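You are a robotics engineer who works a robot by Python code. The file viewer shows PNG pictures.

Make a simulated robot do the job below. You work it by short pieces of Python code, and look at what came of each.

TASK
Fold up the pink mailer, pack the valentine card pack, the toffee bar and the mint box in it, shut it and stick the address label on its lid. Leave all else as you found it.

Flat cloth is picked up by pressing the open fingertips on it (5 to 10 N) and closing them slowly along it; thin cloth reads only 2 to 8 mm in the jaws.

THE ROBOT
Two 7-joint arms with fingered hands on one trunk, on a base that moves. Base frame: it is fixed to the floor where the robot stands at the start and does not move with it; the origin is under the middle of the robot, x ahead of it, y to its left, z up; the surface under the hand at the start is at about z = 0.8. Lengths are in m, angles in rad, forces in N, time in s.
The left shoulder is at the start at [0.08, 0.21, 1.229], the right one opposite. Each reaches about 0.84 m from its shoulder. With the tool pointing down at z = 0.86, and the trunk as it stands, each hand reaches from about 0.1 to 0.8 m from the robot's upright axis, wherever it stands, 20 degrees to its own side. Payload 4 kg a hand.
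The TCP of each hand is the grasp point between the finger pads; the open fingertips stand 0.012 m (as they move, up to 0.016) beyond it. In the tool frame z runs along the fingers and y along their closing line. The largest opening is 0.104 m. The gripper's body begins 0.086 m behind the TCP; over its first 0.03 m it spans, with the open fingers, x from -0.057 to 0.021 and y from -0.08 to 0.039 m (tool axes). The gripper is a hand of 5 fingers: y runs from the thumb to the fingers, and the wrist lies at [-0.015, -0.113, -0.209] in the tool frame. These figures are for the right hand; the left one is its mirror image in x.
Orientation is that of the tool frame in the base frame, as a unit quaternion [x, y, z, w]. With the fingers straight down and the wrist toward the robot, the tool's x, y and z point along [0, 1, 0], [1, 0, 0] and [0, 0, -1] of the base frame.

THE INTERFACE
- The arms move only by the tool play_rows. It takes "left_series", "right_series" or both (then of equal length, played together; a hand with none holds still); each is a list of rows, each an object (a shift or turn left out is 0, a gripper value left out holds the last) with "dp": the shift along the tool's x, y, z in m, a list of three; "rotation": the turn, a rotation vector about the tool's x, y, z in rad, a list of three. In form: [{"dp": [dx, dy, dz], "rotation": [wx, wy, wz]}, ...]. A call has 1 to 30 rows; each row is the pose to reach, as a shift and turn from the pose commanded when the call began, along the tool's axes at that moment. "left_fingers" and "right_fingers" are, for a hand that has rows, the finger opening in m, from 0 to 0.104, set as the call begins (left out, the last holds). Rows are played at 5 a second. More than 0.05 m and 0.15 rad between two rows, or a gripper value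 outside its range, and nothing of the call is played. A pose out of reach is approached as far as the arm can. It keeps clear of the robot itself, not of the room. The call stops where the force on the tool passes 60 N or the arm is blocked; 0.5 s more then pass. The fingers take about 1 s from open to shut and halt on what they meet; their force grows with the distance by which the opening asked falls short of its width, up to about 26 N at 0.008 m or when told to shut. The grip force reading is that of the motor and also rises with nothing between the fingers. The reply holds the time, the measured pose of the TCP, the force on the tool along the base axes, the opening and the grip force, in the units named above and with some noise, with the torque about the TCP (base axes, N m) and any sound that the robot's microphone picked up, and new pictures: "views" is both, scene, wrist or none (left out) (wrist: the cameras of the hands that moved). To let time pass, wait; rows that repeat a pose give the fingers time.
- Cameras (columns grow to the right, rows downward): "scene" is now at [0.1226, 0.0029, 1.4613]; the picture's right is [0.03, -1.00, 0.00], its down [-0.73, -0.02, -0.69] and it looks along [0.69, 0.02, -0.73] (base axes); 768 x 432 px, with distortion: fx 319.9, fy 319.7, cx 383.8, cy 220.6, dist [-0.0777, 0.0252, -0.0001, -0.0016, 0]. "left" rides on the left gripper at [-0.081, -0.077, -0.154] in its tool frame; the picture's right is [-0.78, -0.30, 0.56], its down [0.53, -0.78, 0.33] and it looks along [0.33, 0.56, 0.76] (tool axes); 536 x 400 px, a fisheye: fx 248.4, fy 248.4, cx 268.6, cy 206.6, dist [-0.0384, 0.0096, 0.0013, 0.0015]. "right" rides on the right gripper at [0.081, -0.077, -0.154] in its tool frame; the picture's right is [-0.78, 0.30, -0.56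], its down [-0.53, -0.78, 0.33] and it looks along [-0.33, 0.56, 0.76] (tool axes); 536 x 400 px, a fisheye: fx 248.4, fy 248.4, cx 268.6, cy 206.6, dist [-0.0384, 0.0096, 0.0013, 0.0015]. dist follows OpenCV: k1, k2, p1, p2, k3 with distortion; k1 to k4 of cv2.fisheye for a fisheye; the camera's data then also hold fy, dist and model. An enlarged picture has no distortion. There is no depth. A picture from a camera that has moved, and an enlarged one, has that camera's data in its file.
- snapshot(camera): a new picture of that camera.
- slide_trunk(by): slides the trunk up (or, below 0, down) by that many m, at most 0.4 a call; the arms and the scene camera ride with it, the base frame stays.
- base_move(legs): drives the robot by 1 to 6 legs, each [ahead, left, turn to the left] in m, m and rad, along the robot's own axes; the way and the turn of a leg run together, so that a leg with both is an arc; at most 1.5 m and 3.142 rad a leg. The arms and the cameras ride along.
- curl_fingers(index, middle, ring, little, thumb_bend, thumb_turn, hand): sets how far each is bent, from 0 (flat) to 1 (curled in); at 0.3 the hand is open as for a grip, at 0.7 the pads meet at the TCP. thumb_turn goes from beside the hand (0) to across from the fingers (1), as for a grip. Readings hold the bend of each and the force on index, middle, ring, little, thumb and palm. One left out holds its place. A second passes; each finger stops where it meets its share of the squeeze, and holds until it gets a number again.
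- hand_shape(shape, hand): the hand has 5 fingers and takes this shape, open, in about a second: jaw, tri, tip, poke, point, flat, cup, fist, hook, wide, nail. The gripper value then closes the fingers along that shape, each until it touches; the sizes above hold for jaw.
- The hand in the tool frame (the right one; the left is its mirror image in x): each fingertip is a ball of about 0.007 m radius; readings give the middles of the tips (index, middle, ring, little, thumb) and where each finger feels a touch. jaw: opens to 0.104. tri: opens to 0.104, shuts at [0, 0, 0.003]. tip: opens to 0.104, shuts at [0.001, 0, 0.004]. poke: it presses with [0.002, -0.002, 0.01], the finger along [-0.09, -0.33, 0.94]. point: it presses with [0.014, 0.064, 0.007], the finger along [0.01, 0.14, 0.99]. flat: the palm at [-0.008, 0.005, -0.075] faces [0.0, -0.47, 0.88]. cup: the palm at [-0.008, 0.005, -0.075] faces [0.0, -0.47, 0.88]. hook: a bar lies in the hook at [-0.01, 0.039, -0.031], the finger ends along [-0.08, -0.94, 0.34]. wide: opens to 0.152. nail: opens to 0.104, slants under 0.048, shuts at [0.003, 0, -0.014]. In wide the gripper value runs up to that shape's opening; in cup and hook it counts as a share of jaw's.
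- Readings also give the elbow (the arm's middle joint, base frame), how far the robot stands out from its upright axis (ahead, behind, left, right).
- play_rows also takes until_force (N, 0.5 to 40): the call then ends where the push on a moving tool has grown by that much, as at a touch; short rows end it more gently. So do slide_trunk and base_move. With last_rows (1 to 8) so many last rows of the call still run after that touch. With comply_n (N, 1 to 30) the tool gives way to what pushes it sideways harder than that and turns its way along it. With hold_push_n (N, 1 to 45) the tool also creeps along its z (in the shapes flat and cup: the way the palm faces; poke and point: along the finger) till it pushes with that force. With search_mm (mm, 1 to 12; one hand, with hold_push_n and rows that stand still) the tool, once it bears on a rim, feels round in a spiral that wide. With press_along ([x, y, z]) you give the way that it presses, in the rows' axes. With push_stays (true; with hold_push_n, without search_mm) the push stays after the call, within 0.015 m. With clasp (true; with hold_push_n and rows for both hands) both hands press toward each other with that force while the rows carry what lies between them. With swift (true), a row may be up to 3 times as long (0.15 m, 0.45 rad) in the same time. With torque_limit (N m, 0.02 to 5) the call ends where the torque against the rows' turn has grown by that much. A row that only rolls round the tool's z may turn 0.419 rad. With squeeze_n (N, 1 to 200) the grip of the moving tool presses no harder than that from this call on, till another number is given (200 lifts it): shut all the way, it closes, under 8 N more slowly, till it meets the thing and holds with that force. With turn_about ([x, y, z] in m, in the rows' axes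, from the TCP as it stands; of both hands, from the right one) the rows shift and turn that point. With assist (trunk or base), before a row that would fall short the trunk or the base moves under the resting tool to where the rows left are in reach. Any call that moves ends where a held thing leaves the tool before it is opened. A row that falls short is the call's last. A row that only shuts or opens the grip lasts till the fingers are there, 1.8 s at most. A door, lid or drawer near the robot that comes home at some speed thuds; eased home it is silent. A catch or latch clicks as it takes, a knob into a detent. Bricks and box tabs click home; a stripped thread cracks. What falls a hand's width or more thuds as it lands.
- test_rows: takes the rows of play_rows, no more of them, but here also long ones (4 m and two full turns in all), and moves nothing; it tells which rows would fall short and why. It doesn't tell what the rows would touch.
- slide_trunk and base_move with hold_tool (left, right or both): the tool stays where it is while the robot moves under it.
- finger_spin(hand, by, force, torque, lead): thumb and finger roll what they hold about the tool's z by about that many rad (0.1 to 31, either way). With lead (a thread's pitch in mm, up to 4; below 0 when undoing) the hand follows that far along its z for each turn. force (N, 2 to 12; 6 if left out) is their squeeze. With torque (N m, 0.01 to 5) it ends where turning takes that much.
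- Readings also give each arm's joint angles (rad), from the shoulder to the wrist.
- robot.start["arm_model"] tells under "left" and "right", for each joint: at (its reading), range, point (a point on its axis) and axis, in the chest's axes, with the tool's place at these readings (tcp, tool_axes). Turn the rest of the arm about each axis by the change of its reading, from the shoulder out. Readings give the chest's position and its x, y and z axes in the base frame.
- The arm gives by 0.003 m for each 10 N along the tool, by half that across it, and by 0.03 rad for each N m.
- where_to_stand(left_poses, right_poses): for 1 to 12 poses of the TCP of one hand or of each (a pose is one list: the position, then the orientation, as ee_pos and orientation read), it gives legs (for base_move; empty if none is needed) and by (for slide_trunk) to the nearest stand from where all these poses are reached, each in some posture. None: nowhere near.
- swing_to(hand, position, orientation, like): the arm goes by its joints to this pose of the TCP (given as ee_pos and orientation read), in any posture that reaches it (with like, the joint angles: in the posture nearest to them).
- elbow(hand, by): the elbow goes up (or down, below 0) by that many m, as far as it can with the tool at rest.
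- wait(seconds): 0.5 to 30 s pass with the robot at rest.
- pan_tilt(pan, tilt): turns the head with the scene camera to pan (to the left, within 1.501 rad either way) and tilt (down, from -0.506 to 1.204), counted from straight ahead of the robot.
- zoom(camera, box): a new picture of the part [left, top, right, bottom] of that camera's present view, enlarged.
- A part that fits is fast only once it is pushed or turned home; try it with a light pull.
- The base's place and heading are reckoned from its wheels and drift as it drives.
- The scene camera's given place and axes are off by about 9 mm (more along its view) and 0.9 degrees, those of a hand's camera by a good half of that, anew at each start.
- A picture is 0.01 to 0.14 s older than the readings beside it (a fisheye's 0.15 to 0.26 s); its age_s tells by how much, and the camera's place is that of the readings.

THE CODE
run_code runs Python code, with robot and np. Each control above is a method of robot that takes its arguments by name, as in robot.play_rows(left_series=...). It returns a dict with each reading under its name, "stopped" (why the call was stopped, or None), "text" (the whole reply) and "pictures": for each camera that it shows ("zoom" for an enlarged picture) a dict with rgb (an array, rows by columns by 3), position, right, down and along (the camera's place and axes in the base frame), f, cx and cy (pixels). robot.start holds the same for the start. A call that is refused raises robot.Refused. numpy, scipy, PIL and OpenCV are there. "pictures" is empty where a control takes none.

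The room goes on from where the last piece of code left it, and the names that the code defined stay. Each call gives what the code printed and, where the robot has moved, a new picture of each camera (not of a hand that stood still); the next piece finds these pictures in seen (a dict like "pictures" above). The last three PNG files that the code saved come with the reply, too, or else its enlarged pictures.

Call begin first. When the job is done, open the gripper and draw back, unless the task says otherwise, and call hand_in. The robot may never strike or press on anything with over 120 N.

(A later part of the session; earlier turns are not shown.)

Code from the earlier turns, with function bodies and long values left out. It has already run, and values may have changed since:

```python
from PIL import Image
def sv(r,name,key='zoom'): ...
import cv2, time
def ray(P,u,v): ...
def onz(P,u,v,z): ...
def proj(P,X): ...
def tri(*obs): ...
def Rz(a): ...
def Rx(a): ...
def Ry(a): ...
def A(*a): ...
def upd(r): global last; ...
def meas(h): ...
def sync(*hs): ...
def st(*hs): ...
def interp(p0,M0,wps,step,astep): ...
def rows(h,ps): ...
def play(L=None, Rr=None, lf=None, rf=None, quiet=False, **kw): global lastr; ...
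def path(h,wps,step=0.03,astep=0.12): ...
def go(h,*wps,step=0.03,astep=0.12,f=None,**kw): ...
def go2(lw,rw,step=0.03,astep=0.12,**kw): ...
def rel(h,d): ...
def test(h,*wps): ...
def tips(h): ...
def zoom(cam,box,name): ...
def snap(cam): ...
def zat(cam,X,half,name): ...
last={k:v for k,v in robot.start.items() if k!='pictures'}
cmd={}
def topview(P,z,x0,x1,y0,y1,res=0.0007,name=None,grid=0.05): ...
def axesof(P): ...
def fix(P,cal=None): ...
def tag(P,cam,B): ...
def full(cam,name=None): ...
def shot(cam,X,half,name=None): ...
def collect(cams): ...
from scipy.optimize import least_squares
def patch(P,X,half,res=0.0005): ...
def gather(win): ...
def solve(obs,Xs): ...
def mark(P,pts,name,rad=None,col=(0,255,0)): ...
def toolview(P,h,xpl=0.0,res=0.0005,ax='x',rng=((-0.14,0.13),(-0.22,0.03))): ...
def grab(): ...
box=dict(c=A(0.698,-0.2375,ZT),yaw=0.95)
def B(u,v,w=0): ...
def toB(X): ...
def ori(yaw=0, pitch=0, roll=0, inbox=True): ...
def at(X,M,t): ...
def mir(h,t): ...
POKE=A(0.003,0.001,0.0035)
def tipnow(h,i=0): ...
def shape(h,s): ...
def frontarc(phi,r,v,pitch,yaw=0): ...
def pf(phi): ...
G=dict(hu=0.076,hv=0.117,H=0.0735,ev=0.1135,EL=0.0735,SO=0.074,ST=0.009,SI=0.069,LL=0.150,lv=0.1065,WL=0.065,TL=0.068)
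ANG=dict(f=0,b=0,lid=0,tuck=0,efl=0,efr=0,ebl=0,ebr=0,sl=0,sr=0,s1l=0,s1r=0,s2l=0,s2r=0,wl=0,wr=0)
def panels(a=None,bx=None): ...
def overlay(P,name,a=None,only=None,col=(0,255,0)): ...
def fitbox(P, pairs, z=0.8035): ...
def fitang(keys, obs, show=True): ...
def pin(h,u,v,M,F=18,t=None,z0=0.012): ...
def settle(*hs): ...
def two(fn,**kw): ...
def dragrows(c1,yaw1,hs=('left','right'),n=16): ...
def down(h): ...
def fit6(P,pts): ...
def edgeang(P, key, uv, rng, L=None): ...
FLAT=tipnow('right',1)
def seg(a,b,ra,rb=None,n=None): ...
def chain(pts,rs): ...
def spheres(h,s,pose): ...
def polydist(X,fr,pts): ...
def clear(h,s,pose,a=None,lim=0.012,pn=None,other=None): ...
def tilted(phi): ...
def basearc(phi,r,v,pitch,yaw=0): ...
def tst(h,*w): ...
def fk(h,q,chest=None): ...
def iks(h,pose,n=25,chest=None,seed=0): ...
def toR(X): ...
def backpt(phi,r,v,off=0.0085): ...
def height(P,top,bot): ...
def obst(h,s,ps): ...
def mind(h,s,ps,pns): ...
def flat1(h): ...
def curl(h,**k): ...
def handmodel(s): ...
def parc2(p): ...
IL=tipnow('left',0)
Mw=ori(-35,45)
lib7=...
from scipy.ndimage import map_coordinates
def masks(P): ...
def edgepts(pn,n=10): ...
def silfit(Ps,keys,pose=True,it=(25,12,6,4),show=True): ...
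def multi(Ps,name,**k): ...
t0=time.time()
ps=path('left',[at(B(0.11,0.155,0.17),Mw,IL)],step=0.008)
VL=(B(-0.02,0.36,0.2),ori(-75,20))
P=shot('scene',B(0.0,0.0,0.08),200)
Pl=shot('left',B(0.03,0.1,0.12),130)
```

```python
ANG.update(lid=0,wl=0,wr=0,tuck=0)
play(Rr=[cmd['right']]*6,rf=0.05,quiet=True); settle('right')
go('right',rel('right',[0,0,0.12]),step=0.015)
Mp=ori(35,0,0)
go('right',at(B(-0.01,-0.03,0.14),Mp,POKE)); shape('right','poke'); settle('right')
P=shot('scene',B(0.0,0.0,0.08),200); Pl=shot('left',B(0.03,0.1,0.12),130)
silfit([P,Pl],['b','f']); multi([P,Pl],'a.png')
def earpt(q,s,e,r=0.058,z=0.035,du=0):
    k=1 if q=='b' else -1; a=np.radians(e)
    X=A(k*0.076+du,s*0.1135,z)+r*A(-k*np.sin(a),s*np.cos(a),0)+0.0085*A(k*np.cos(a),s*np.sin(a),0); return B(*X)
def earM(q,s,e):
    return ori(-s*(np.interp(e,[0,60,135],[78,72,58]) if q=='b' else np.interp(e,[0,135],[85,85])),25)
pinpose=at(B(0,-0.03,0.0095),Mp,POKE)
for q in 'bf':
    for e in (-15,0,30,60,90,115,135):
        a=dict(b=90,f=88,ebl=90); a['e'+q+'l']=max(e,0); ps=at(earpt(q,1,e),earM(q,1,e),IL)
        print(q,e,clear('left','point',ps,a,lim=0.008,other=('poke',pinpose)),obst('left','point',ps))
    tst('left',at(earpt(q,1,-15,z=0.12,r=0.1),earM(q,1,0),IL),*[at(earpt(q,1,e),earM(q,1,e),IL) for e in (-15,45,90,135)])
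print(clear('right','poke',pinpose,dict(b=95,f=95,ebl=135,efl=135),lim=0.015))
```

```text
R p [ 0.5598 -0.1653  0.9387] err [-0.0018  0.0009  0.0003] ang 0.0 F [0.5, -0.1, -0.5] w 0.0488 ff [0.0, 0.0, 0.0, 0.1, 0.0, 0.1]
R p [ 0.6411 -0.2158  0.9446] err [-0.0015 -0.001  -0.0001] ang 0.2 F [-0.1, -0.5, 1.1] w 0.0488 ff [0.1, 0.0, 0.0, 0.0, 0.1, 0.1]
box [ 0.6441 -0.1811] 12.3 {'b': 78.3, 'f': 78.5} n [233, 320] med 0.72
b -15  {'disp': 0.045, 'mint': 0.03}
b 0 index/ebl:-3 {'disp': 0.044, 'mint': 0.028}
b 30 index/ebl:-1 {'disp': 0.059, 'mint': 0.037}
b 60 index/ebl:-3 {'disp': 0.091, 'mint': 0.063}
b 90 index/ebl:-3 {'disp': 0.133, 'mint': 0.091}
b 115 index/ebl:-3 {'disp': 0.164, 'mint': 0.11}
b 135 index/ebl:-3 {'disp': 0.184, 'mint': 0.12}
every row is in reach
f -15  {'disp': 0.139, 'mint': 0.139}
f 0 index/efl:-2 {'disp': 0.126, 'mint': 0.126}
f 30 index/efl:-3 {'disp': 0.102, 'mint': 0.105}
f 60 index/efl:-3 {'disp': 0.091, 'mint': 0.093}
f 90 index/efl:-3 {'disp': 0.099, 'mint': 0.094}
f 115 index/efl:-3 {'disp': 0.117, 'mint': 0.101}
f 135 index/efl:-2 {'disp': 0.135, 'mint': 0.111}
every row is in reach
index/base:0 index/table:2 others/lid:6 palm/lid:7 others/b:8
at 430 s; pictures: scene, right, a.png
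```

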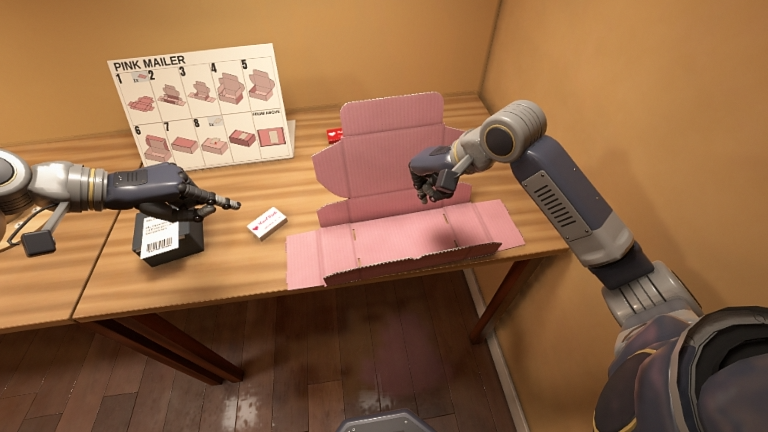

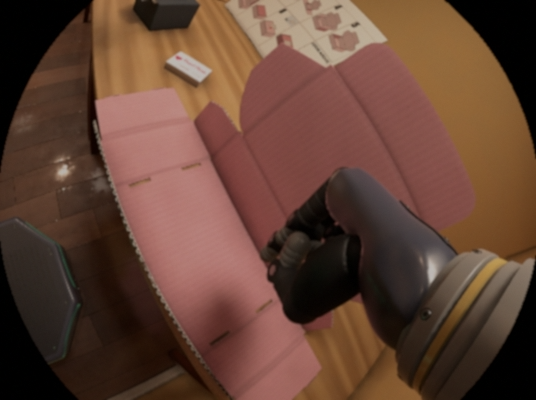

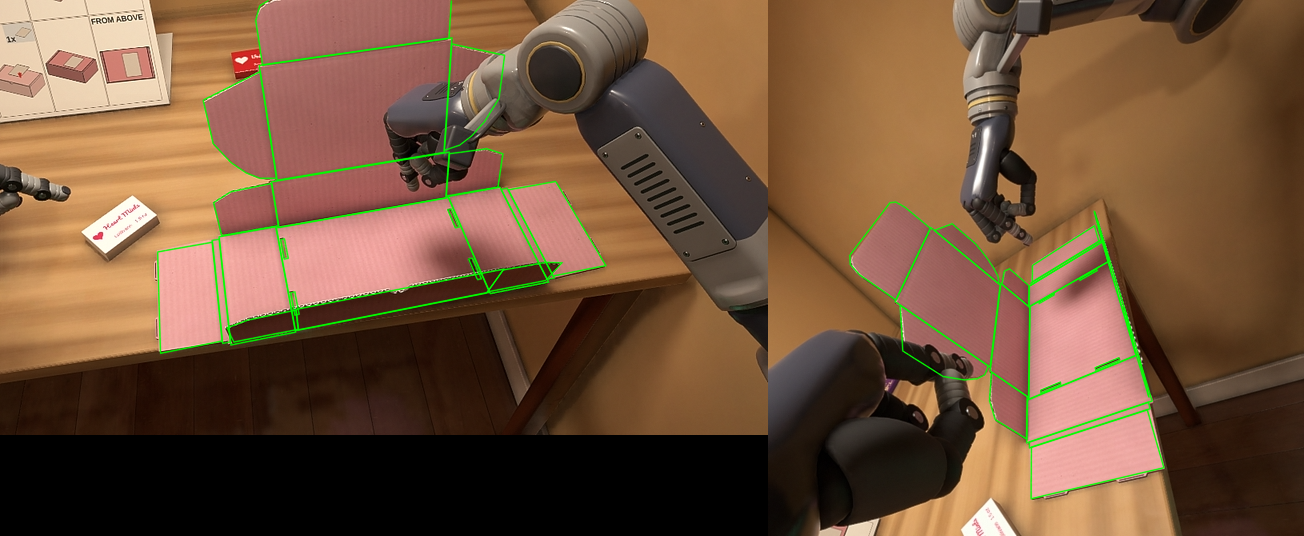

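```python
pin('right',-0.008,-0.03,Mp,F=18)
def ear(h,q,emax,e0=-22,back=70,T=None):
    s=1 if h=='left' else -1; T=tipnow(h,0) if T is None else T; f=lambda e,**k:at(earpt(q,s,e,**k),earM(q,s,e),T)
    go(h,f(e0,z=0.13,r=0.11),f(e0,z=0.04,r=0.11),quiet=True); go(h,f(e0,z=0.032),step=0.012,quiet=True)
    ps=path(h,[f(e,z=0.032) for e in list(range(e0+7,emax,10))+[emax]],step=0.008); k={'L' if s>0 else 'Rr':ps+[ps[-1]]*3}; play(**k); st()
    P=shot('scene',B(0,s*0.08,0.03),110); overlay(P,'c.png',{'e'+q+h[0]:emax,q:90})
    go(h,*[f(e,z=0.032) for e in range(emax-10,back-1,-10)],f(back-5,z=0.05,r=0.075),step=0.012,quiet=True)
ear('left','b',130)
go('left',rel('left',Rz(box['yaw'])@A(0,0.05,0.08)),VL,quiet=True); settle('left')
P=shot('scene',B(0.0,0.03,0.06),160,'b.png'); Pl=shot('left',B(0.0,0.1,0.05),110)
ANG.update(b=90,ebl=87); multi([P,Pl],'a.png')
```

```text
R p [ 0.6456 -0.2127  0.8267] err [0.002  0.0015 0.0006] ang 0.3 F [0.1, -0.1, 0.4] w 0.0 ff [0.0, 0.0, 0.1, 0.0, 0.0, 0.0]
STOPPED stopped in row 5 (right hand): the force on the tool changed by as much as was asked; the commanded pose now lies on the row's line, as far along as the tool got
R p [ 0.6439 -0.2123  0.8153] err [0. 0. 0.] ang 0.0 F [0.5, 0.2, 0.4] w 0.0 ff [0.1, 0.0, 0.0, 0.2, 0.0, 0.0]
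>> left_mean force: [0.0, 0.1, 0.02] | right_mean force: [1.62, 0.31, 16.02] | right_touch: [[0.0049, 0.0016, 0.0099], -, -, -, -]
R p [ 0.6463 -0.2121  0.8137] err [0. 0. 0.] ang 0.0 F [1.1, -0.5, 17.4] w 0.0 ff [17.5, 0.0, 0.0, 0.0, 0.0, 0.0]
tip [-0.0081 -0.0286  0.01  ]
L p [0.7115 0.1072 0.8194] err [-0.     -0.002   0.0009] ang 0.1 F [-1.1, -0.5, -0.8] w 0.0 ff [0.0, 0.0, 0.0, 0.1, 0.0, 0.0]
L p [0.7028 0.0564 0.811 ] err [ 0.     -0.0015  0.0005] ang 0.1 F [-0.2, 0.0, 0.4] w 0.0 ff [0.0, 0.0, 0.0, 0.1, 0.0, 0.1]
>> left_touch: [[-0.0111, 0.0681, 0.0046], -, -, -, -] | right_touch: [[0.0065, -0.0095, 0.006], -, -, -, -]
>> left_mean force: [-1.24, 1.66, 0.39] | left_touch: [[-0.0096, 0.0692, 0.0046], -, -, -, -] | right_mean force: [1.19, 0.1, 18.48] | right_touch: [[0.0061, -0.0093, 0.0059], -, -, -, -]
L p [ 0.6237 -0.0445  0.8103] err [-0.0009  0.0002 -0.0002] ang 0.5 F [-1.3, 3.1, 0.2] w 0.0001 ff [2.6, 0.0, 0.0, 0.0, 0.0, 0.1]
R p [ 0.6454 -0.2115  0.8086] err [-0.0009  0.0006 -0.0051] ang 0.5 F [1.3, -0.2, 18.9] w 0.0 ff [18.2, 0.1, 0.0, 0.1, 0.0, 0.0]
L p [0.606  0.0244 0.8259] err [-0.0006 -0.001  -0.0026] ang 0.2 F [0.2, 0.4, -0.1] w 0.0001 ff [0.1, 0.0, 0.1, 0.0, 0.0, 0.0]
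L p [0.5493 0.1661 1.0014] err [-0.0003  0.0003  0.0002] ang 0.2 F [-0.3, 0.0, 1.5] w 0.0001 ff [0.0, 0.0, 0.1, 0.0, 0.0, 0.1]
at 453 s; pictures: scene, right, c.png, b.png, a.png
```

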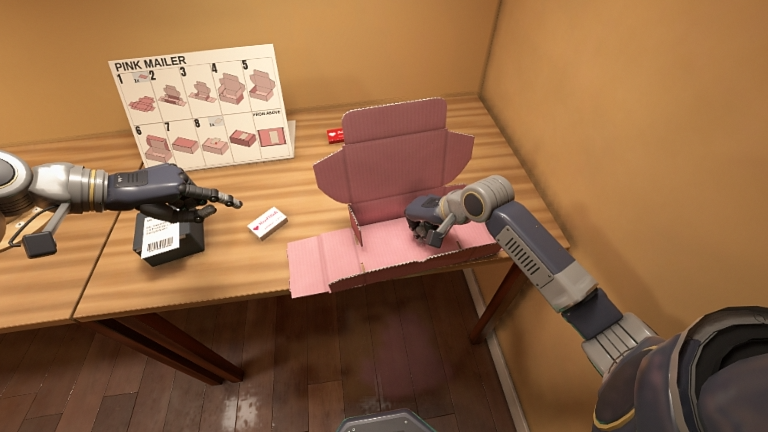

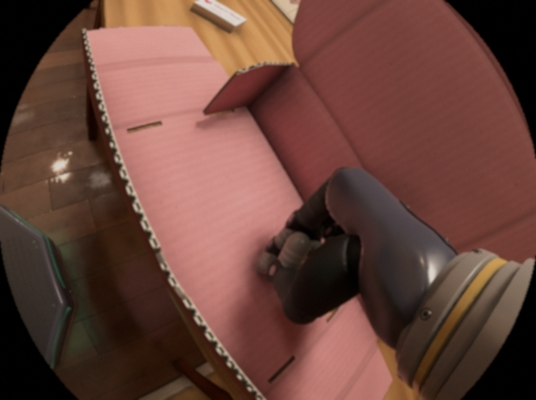

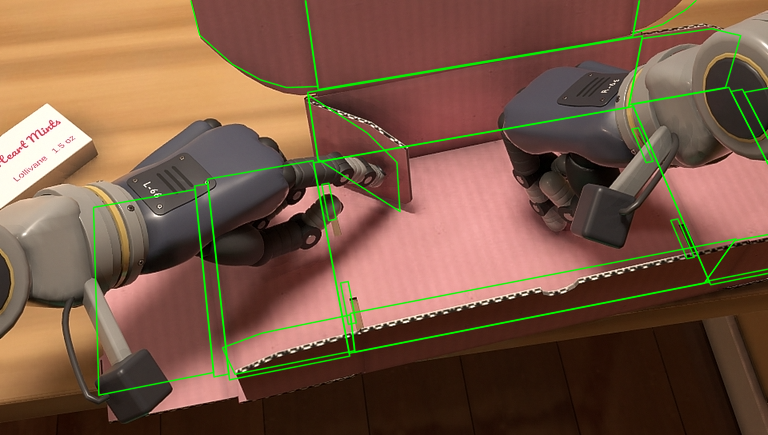

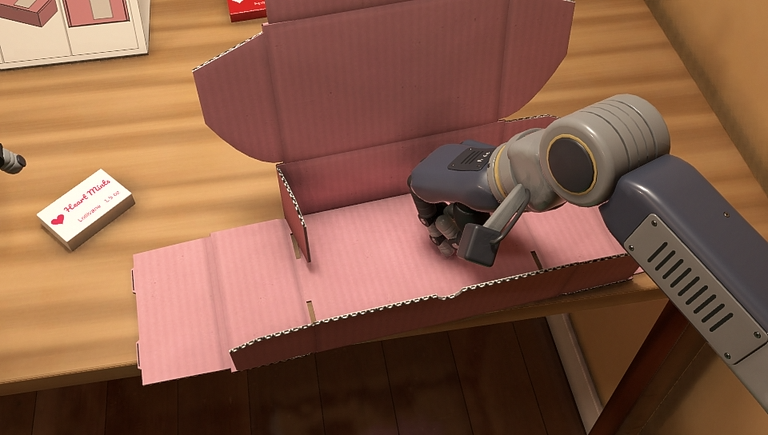

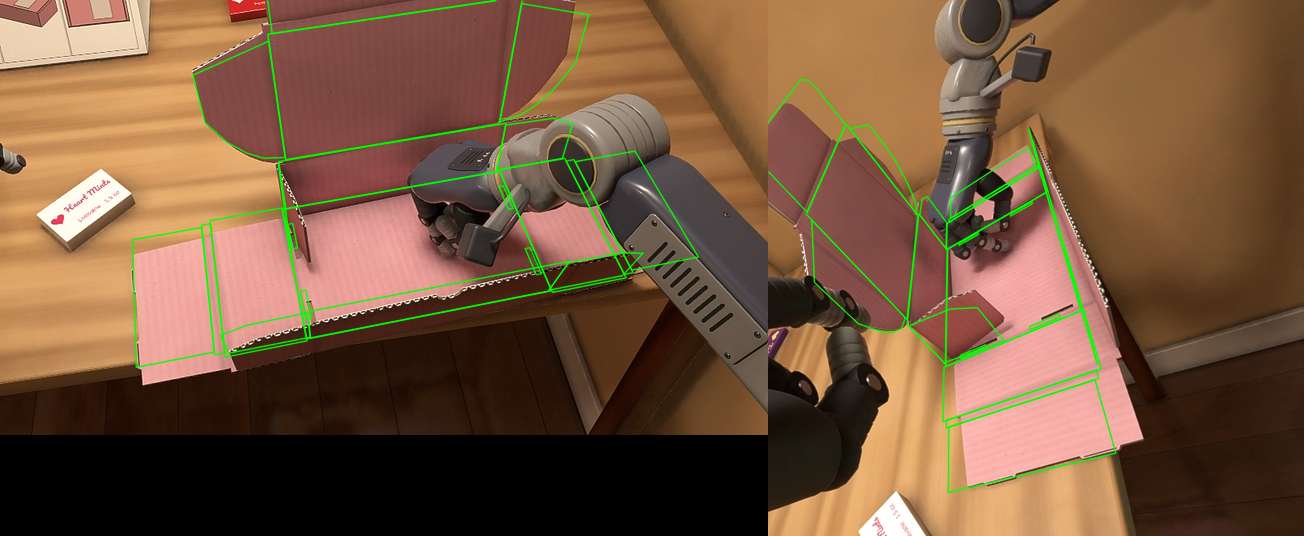

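```python
box['c']=B(-0.011,0); box['yaw']+=1; ANG.update(b=83)
silfit([P,Pl],['b','f','lid'])
print(proj(P,panels()['ebl'][1]).round(),proj(Pl,panels()['ebl'][1]).round())
fitang(['ebl'],[(P,'ebl',1,(310,262)),(Pl,'ebl',1,(236,320))]); multi([P,Pl],'a.png')
```

```text
box [ 0.6386 -0.1864] 15.08 {'b': 83.6, 'f': 77.9, 'lid': -1.5} n [190, 233] med 1.03
[[287. 215.]
 [297. 270.]
 [291. 232.]
 [286. 204.]
 [279. 166.]] [[185. 358.]
 [242. 328.]
 [210. 297.]
 [182. 302.]
 [144. 324.]]
{'ebl': 98.2} res [ 2.   4.2  3.2 -0.5]
at 453 s; pictures: a.png
```

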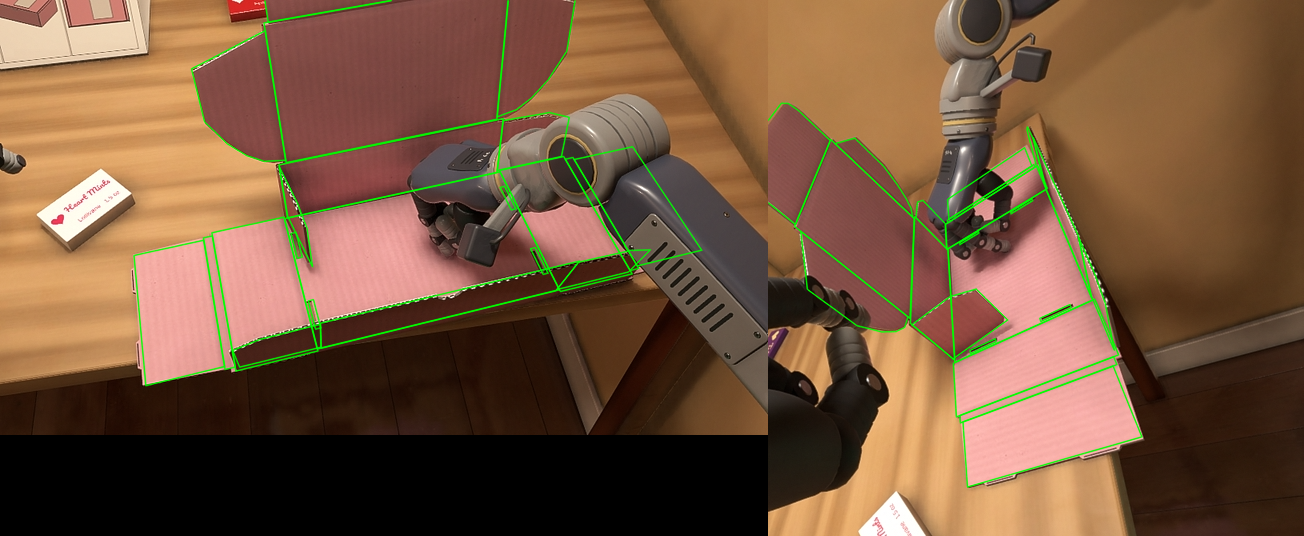

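```python
ear('left','f',122,e0=-28)
go('left',rel('left',Rz(box['yaw'])@A(0,0.05,0.08)),VL,quiet=True); settle('left')
P=shot('scene',B(0.0,0.03,0.06),160,'b.png'); Pl=shot('left',B(0.0,0.1,0.05),110)
ANG.update(f=86,efl=87); silfit([P,Pl],['b','f','lid']); multi([P,Pl],'a.png')
```

```text
L p [0.4484 0.0359 0.8136] err [ 0.0006 -0.0004 -0.0007] ang 0.2 F [0.5, -0.1, 0.3] w 0.0001 ff [0.0, 0.1, 0.1, 0.1, 0.0, 0.1]
L p [ 0.4817 -0.0015  0.8033] err [-0.0016  0.0002 -0.003 ] ang 0.3 F [-0.2, -0.9, 0.1] w 0.0001 ff [0.0, 0.0, 0.1, 0.1, 0.0, 0.0]
>> left_touch: [[-0.0189, 0.0676, 0.0052], -, -, -, -] | right_touch: [[0.0076, -0.0094, 0.0061], -, -, -, -]
>> left_mean force: [-0.07, 1.01, -0.09] | left_touch: [[-0.0186, 0.0677, 0.0048], -, -, -, -] | right_mean force: [1.39, 0.62, 18.58] | right_touch: [[0.0066, -0.0098, 0.0056], -, -, -, -]
L p [ 0.587  -0.0478  0.8049] err [-0.0001 -0.0008 -0.0014] ang 0.3 F [0.5, 0.6, 0.3] w 0.0 ff [0.8, 0.0, 0.0, 0.0, 0.0, 0.0]
R p [ 0.6456 -0.2113  0.8086] err [-0.0007  0.0008 -0.0051] ang 0.6 F [1.4, 1.2, 18.5] w 0.0 ff [18.4, 0.1, 0.0, 0.0, 0.0, 0.0]
L p [0.5792 0.0161 0.8226] err [-0.0019 -0.0004 -0.0017] ang 0.3 F [0.2, 0.0, 1.0] w 0.0 ff [0.1, 0.1, 0.0, 0.0, 0.0, 0.0]
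L p [0.547  0.1658 1.0013] err [-0.0026  0.      0.0001] ang 0.4 F [0.1, -1.1, 0.0] w 0.0 ff [0.0, 0.1, 0.1, 0.1, 0.1, 0.0]
box [ 0.6393 -0.1868] 15.23 {'b': 84.4, 'f': 83.9, 'lid': -2.5} n [178, 237] med 1.03
at 470 s; pictures: scene, c.png, b.png, a.png
```

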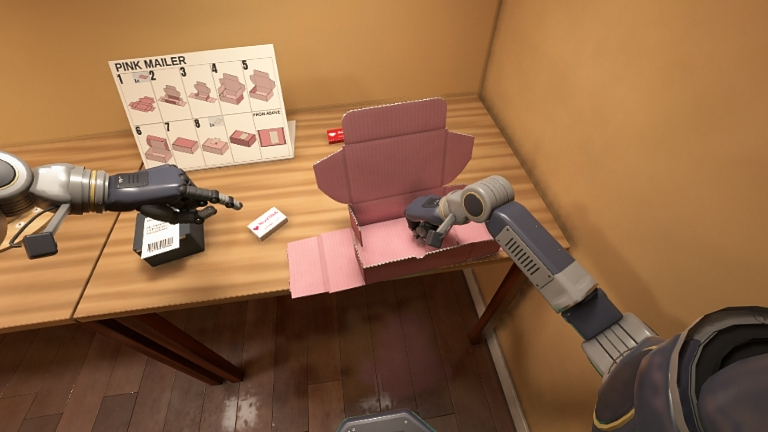

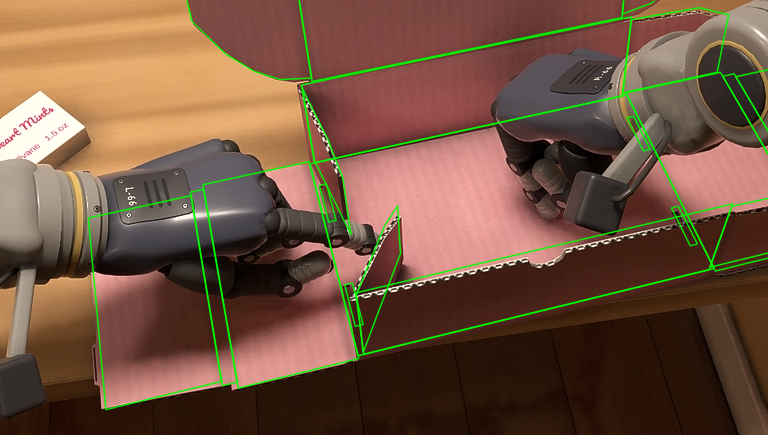

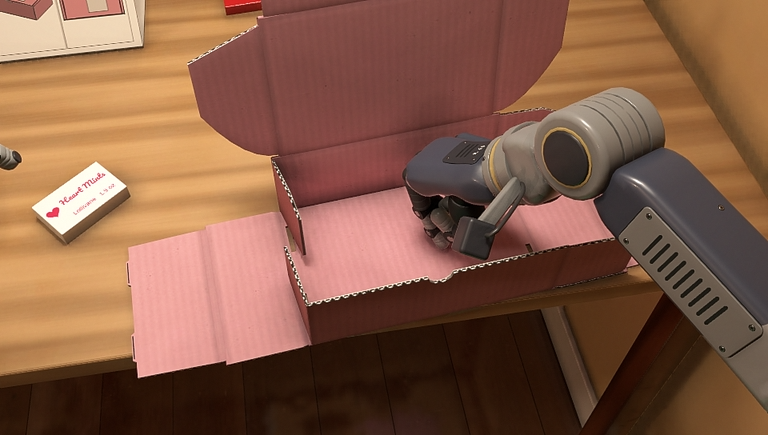

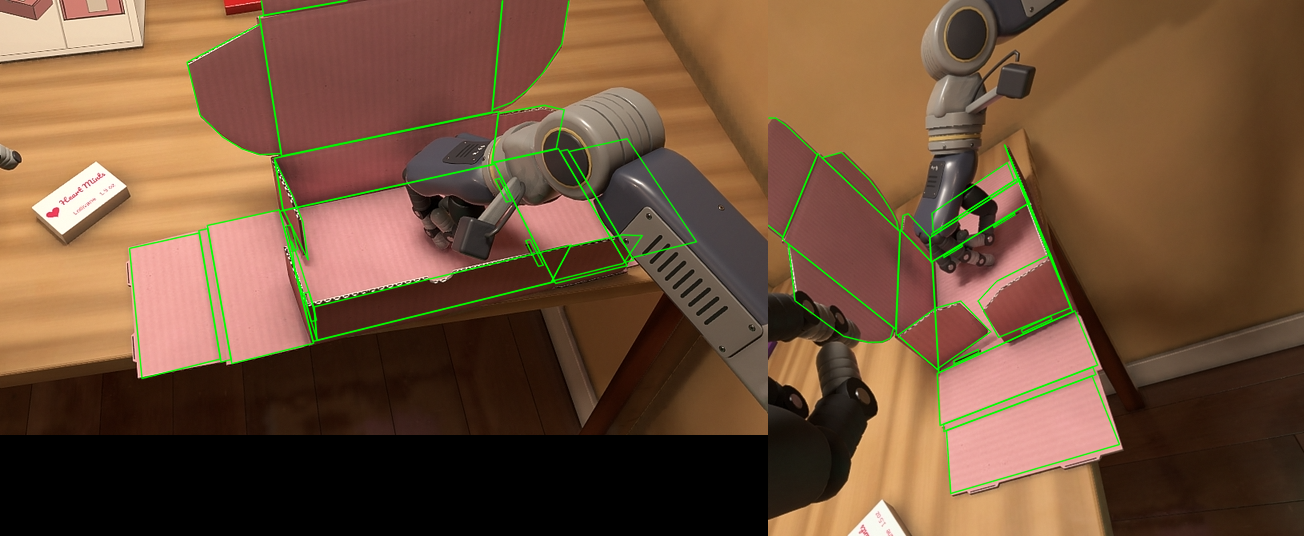

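```python
ANG['efl']=86
shape('left','flat'); FL=tipnow('left',1); print(FL)
def sidept(s,a0,a1,r,u,off=0.0085):
    # a0 outer wall angle, a1 fold at its top; r from the top crease
    t0=np.radians(a0); t=np.radians(a0+a1)
    X=A(u,s*0.117,0.0013)+G['SO']*A(0,s*np.cos(t0),np.sin(t0))+r*A(0,s*np.cos(t),np.sin(t))+off*A(0,s*np.sin(t),-np.cos(t)); return B(*X)
def sarc(a0,a1=0,h='left'):
    s=1 if h=='left' else -1; t=a0+a1
    u=np.interp(a0,[3,12,40],[-0.064,-0.06,-0.005])
    M=ori(-s*np.interp(a0,[5,50],[32,90]),np.interp(t,[0,45,90,135,180,215],[32,32,30,15,0,-15]))
    return at(sidept(s,a0,a1,0.06,u),M,mir(h,FLAT))
Ws=[at(B(-0.12,0.3,0.1),sarc(0)[1],FL),at(B(-0.11,0.28,-0.03),sarc(0)[1],FL),sarc(-8)]
for ps in Ws: print(clear('left','flat',ps,lim=0.012))
seq=[(a,0) for a in (0,5,12,20,30,45,60,75,90)]+[(90,a) for a in (20,45,70,90,110,125)]
for a0,a1 in seq: print(a0,a1,clear('left','flat',sarc(a0,a1),dict(sl=a0,s1l=a1),lim=0.007,other=('poke',meas('right'))),obst('left','flat',sarc(a0,a1)))
tst('left',*Ws,*[sarc(*a) for a in seq])
```

```text
[ 0.0112  0.106  -0.0208]


others/table:3
0 0 others/s2l:-3 others/table:3 {'disp': 0.221, 'mint': 0.152}
5 0 others/s2l:-3 others/table:3 {'disp': 0.22, 'mint': 0.151}
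12 0 others/s2l:-2 index/s2l:6 {'disp': 0.213, 'mint': 0.141}
20 0 index/s2l:0 others/s2l:0 {'disp': 0.199, 'mint': 0.118}
30 0 others/s2l:0 index/s2l:2 {'disp': 0.164, 'mint': 0.1}
45 0 others/s2l:0 {'disp': 0.092, 'mint': 0.103}
60 0 others/s2l:0 {'disp': 0.082, 'mint': 0.111}
75 0 others/s2l:0 {'disp': 0.098, 'mint': 0.123}
90 0 others/s2l:0 {'disp': 0.113, 'mint': 0.133}
90 20 others/s2l:0 {'disp': 0.147, 'mint': 0.154}
90 45 others/s2l:0 {'disp': 0.187, 'mint': 0.176}
90 70 others/s2l:1 index/s2l:7 {'disp': 0.22, 'mint': 0.188}
90 90 others/s2l:1 index/s2l:5 {'disp': 0.241, 'mint': 0.192}
90 110 others/s2l:1 index/s2l:3 {'disp': 0.267, 'mint': 0.196}
90 125 index/s2l:1 others/s2l:1 {'disp': 0.282, 'mint': 0.196}
every row is in reach
at 471 s; pictures: scene
```

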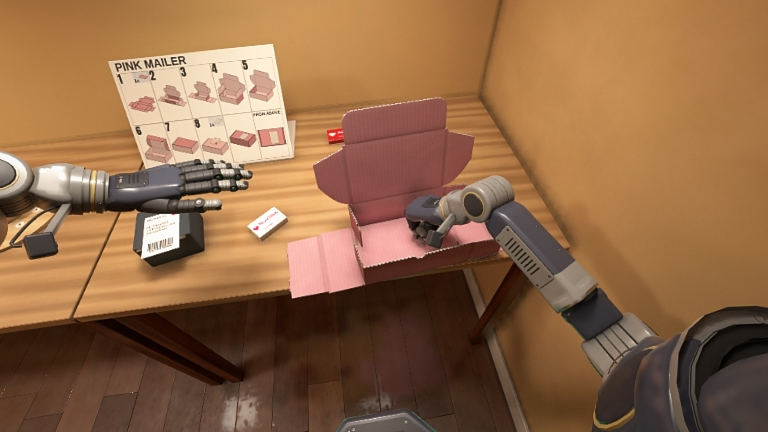

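```python
Mn=ori(-90,-28)
Wn=[at(B(0.016,0.085,0.14),Mn,FL),at(B(0.016,0.08,0.052),Mn,FL),at(B(0.016,0.106,0.052),Mn,FL)]
for ps in Wn: print(clear('left','flat',ps,dict(ebl=98 if ps is not Wn[2] else 88),lim=0.008,other=('poke',meas('right'))))
tst('left',*Wn)
```

```text
others/ebl:4
others/ebl:-8 index/efl:-4 index/ebl:7
every row is in reach
at 471 s; pictures: scene
```

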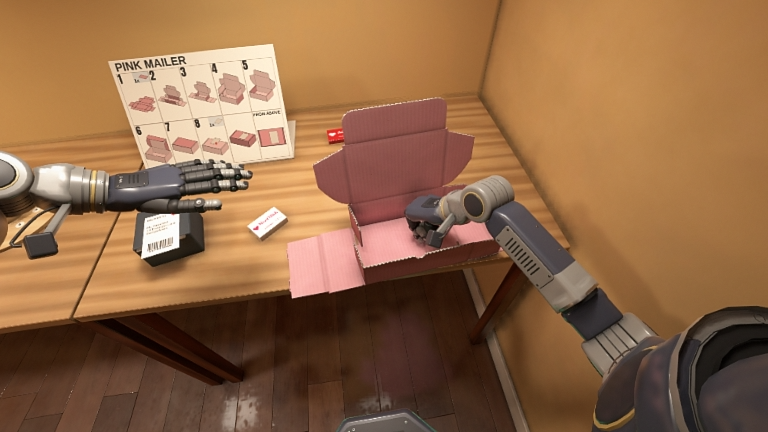

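```python
go('left',at(B(0.0,0.2,0.2),ori(-85,0),FL),*Wn[:1],quiet=True); settle('left')
go('left',Wn[1],at(B(0.016,0.098,0.052),Mn,FL),step=0.007); upd(robot.wait(seconds=0.5))
go('left',Wn[1],Wn[0],step=0.012,quiet=True)
go('left',at(B(-0.03,0.25,0.2),ori(-70,15),FL),Ws[0],quiet=True)
go('left',Ws[1],quiet=True); settle('left'); go('left',Ws[2],step=0.01); print(toB(tips('left')),last['left_elbow'])
P=shot('scene',B(0.0,0.1,0.04),130,'b.png'); overlay(P,'a.png',dict(ebl=90))
```

```text
L p [ 0.5977 -0.0035  0.9708] err [ 0.0033  0.0003 -0.0018] ang 0.3 F [-0.1, -0.1, -0.5] w 0.0959 ff [0.0, 0.0, 0.1, 0.2, 0.1, 0.0]
>> right_touch: [[0.0066, -0.0094, 0.0055], -, -, -, -]
L p [0.5886 0.0078 0.8855] err [-0.0024 -0.0009  0.0009] ang 0.2 F [0.7, -0.2, 0.4] w 0.0959 ff [0.0, 0.0, 0.1, 0.0, 0.1, 0.0]
L p [ 0.5921 -0.006   0.9742] err [-0.0023 -0.0022  0.0016] ang 0.5 F [-0.5, -0.1, 0.6] w 0.0959 ff [0.0, 0.0, 0.0, 0.0, 0.0, 0.0]
L p [0.3626 0.0824 0.8308] err [-0.0033 -0.0007  0.0034] ang 0.3 F [-0.1, 0.6, -0.4] w 0.0959 ff [0.0, 0.0, 0.0, 0.0, 0.0, 0.1]
L p [0.379  0.0626 0.7029] err [-0.0018 -0.0039  0.0055] ang 0.3 F [-0.5, -0.5, -0.1] w 0.0959 ff [0.0, 0.1, 0.1, 0.1, 0.0, 0.1]
>> right_touch: [[0.0064, -0.0095, 0.0051], -, -, -, -]
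L p [0.4329 0.0523 0.6979] err [-0.0003  0.0026 -0.0048] ang 0.2 F [0.2, 0.4, -0.1] w 0.0959 ff [0.0, 0.1, 0.0, 0.0, 0.0, 0.1]
[[-0.0849  0.2388 -0.0326]
 [-0.0634  0.2529 -0.0295]
 [-0.0605  0.2767 -0.0317]
 [-0.0697  0.3081 -0.0329]
 [-0.1385  0.2385 -0.0344]] [0.1647, -0.1201, 0.9721]
at 489 s; pictures: scene, left, b.png, a.png
```

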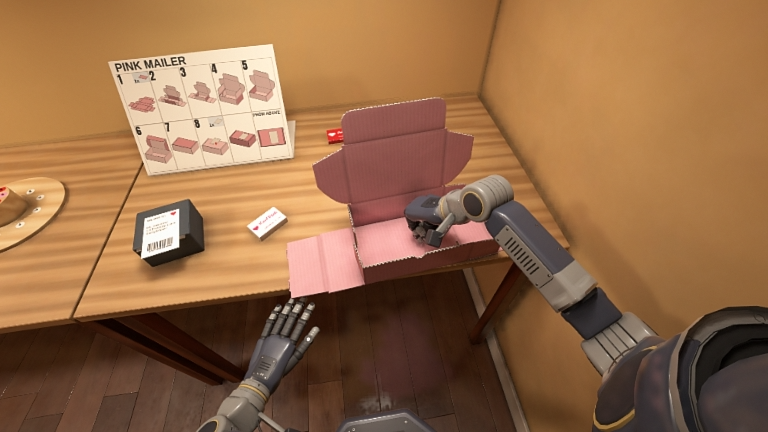

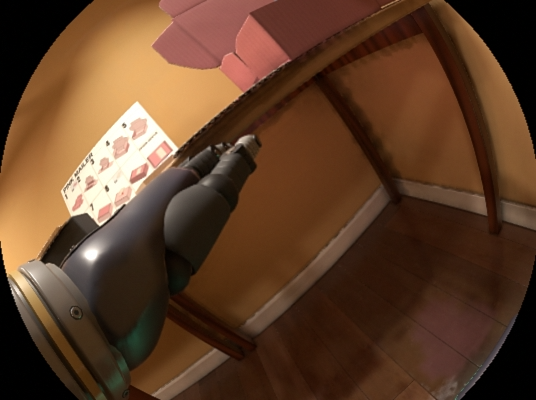

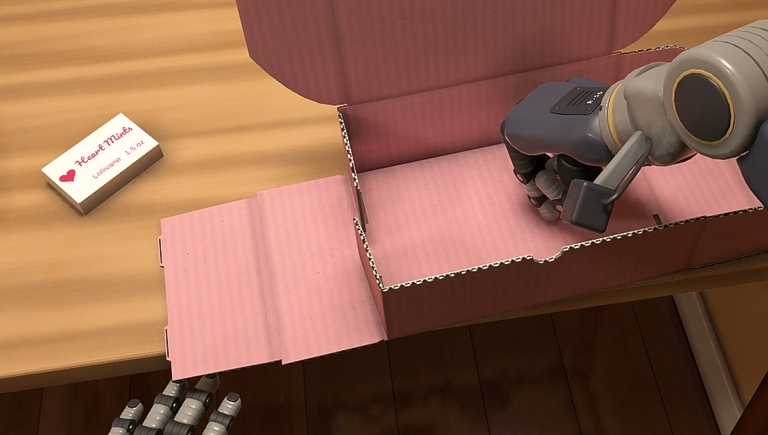

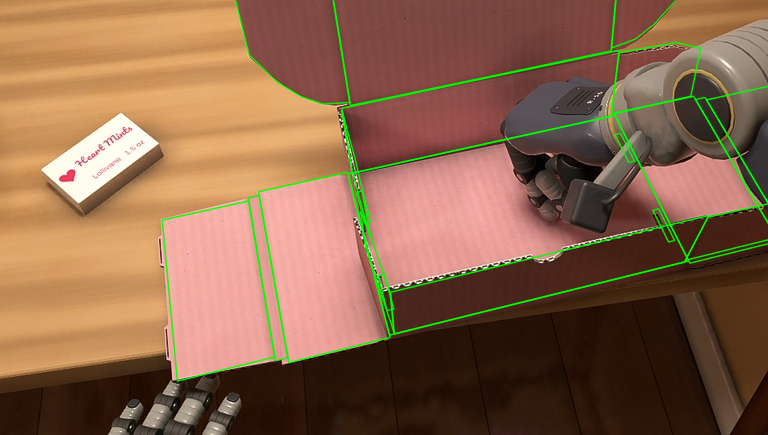

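```python
ANG['ebl']=89
tst('left',*[sarc(*a) for a in seq])
ps=path('left',[sarc(a) for a in (-4,0,5,12,20,30,38,45)],step=0.008,astep=0.07); play(L=ps+[ps[-1]]*3); st(); print(last['left_elbow'])
P=shot('scene',B(0.0,0.1,0.04),130,'b.png'); overlay(P,'a.png',dict(sl=45))
```

```text
every row is in reach
>> left_mean force: [-0.23, 0.85, -1.16] | left_touch: [-, [0.0066, 0.1148, -0.0211], -, -, -] | right_mean force: [0.66, -0.41, 18.11] | right_touch: [[0.0069, -0.0107, 0.0065], -, -, -, -]
L p [0.5388 0.0944 0.8135] err [ 0.0001  0.0021 -0.005 ] ang 0.2 F [-0.3, 0.1, -1.1] w 0.0959 ff [0.0, 0.8, 0.0, 0.0, 0.0, 0.0]
R p [ 0.6455 -0.2114  0.8083] err [-0.0008  0.0007 -0.0054] ang 0.6 F [1.4, -0.3, 18.5] w 0.0 ff [18.0, 0.0, 0.0, 0.1, 0.0, 0.0]
[0.1861, 0.205, 0.9216]
at 496 s; pictures: scene, left, b.png, a.png
```

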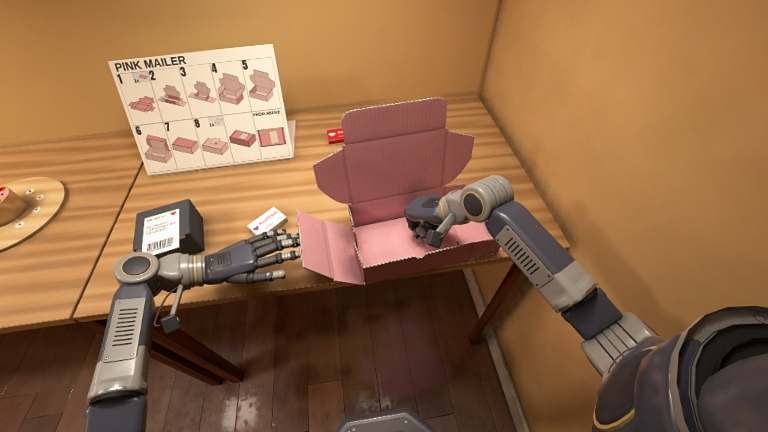

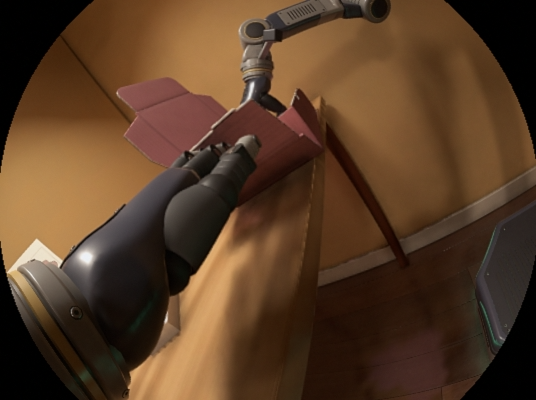

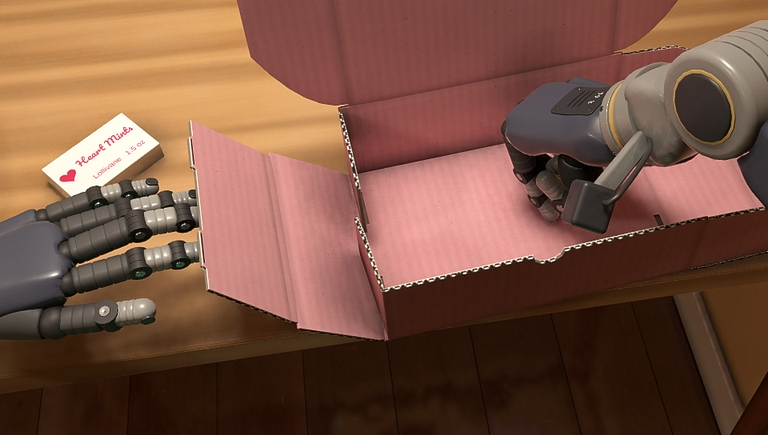

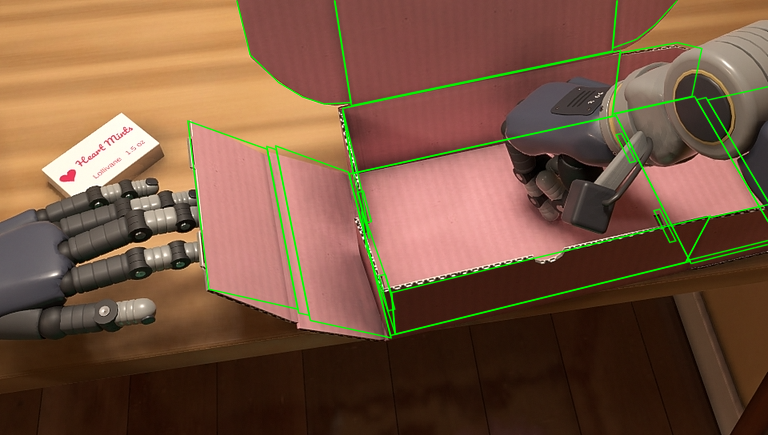

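```python
upd(robot.wait(seconds=0.5)); st('left'); sync('left')
ps=path('left',[sarc(a) for a in (55,65,75,85,90)]+[sarc(90,a) for a in (15,30,45)],step=0.008,astep=0.07); play(L=ps+[ps[-1]]*3); st(); print(last['left_elbow'])
P=shot('scene',B(0.0,0.08,0.07),110,'b.png'); overlay(P,'a.png',dict(sl=90,s1l=45)); shot('right',B(0,0.11,0.08),110,'c.png')
```

```text
L p [0.5387 0.0945 0.8137] err [-0.      0.0022 -0.0048] ang 0.2 F [-0.9, 1.8, -0.6] w 0.0959 ff [0.1, 1.1, 0.1, 0.0, 0.0, 0.0]
>> left_mean force: [-0.48, 2.15, 0.57] | left_touch: [-, [0.0106, 0.1102, -0.0155], -, -, -] | right_mean force: [1.74, 0.36, 17.84] | right_touch: [[0.0073, -0.0101, 0.0057], -, -, -, -]
L p [ 0.5769 -0.0199  0.8786] err [-0.0013 -0.0009 -0.0001] ang 0.5 F [-0.3, 1.5, 1.2] w 0.0959 ff [0.1, 1.9, 0.0, 0.0, 0.0, 0.1]
R p [ 0.6466 -0.213   0.8089] err [ 0.0003 -0.0009 -0.0048] ang 0.6 F [1.4, 0.4, 18.6] w 0.0 ff [18.4, 0.1, 0.1, 0.0, 0.0, 0.0]
[0.2726, 0.2317, 0.9615]
at 501 s; pictures: scene, left, b.png, a.png, c.png
```

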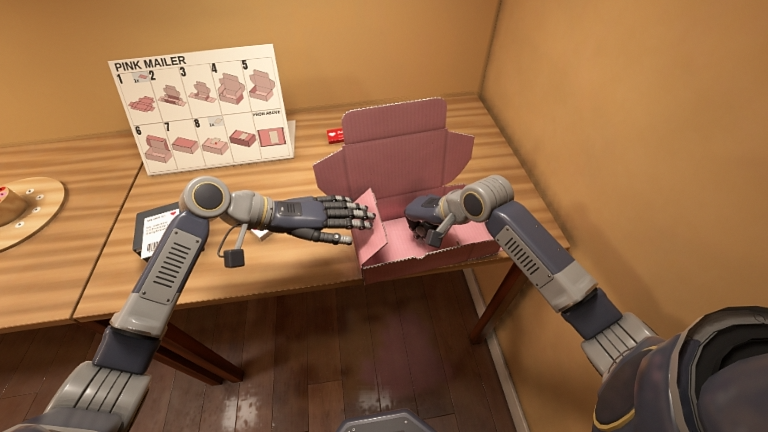

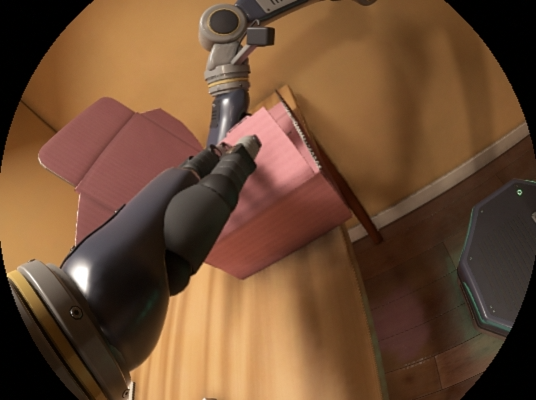

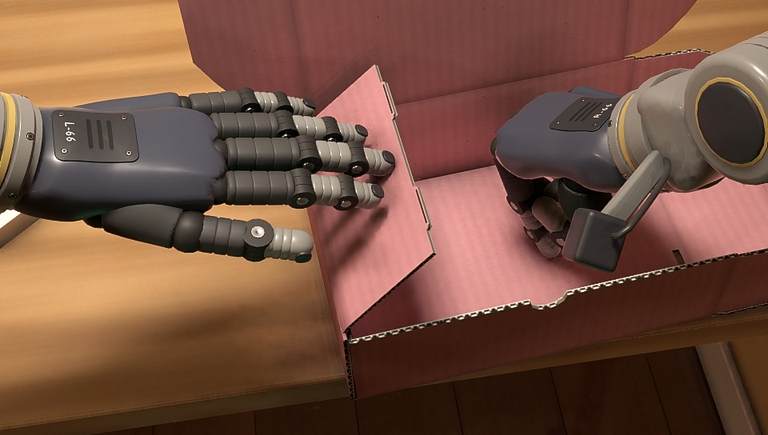

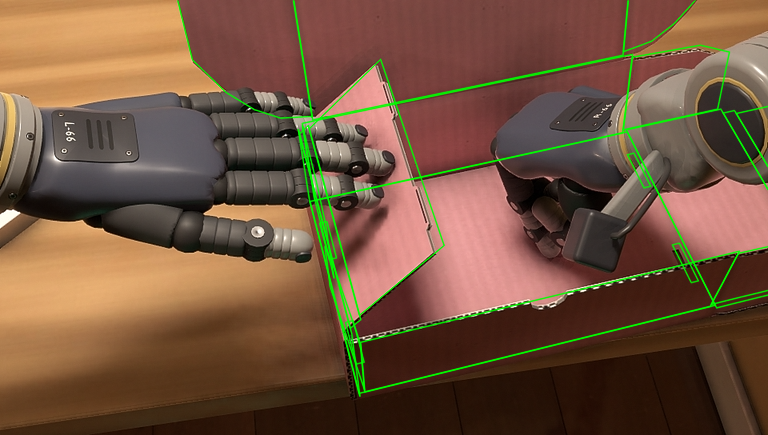

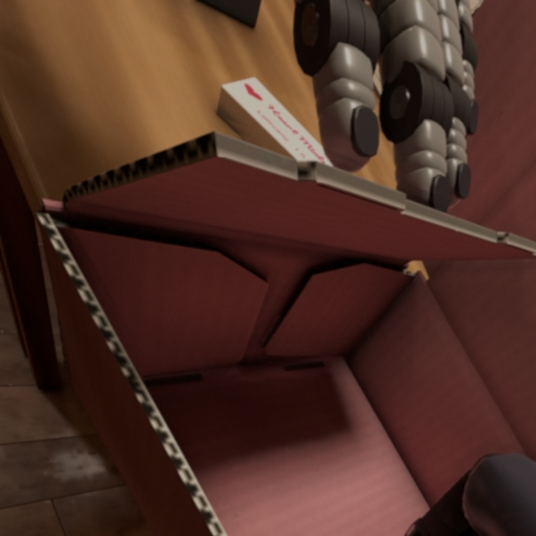

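```python
def sarc2(a1,h='left'):
    s=1 if h=='left' else -1
    return at(sidept(s,90,a1,np.interp(a1,[45,110],[0.06,0.053]),-0.005),sarc(90,a1,h)[1],mir(h,FLAT))
ps=path('left',[sarc2(a) for a in (60,75,90,100,110,120,130)],step=0.008,astep=0.07); play(L=ps+[ps[-1]]*3); st(); print(toB(tips('left')))
P=shot('scene',B(0.0,0.08,0.07),110,'b.png'); overlay(P,'a.png',dict(sl=90,s1l=90,s2l=40)); shot('right',B(0,0.11,0.06),110,'c.png')
```

```text
>> left_mean force: [0.69, -2.4, 1.55] | left_touch: [-, [0.0098, 0.1042, -0.0123], -, -, -] | right_mean force: [-0.52, 0.53, 17.36] | right_touch: [[0.0071, -0.0102, 0.0057], -, -, -, -]
L p [ 0.5788 -0.0195  0.859 ] err [ 0.0007 -0.0009  0.0015] ang 0.3 F [-0.3, -0.9, 0.3] w 0.0959 ff [0.1, 1.9, 0.0, 0.0, 0.0, 0.0]
R p [ 0.6463 -0.2133  0.8089] err [ 0.     -0.0012 -0.0048] ang 0.8 F [-0.7, 0.1, 16.6] w 0.0 ff [16.8, 0.1, 0.0, 0.0, 0.0, 0.0]
[[-0.0256  0.0792  0.0564]
 [-0.0051  0.07    0.048 ]
 [ 0.0181  0.0779  0.0566]
 [ 0.04    0.0954  0.0736]
 [-0.0553  0.1118  0.0884]]
at 505 s; pictures: scene, left, b.png, a.png, c.png
```

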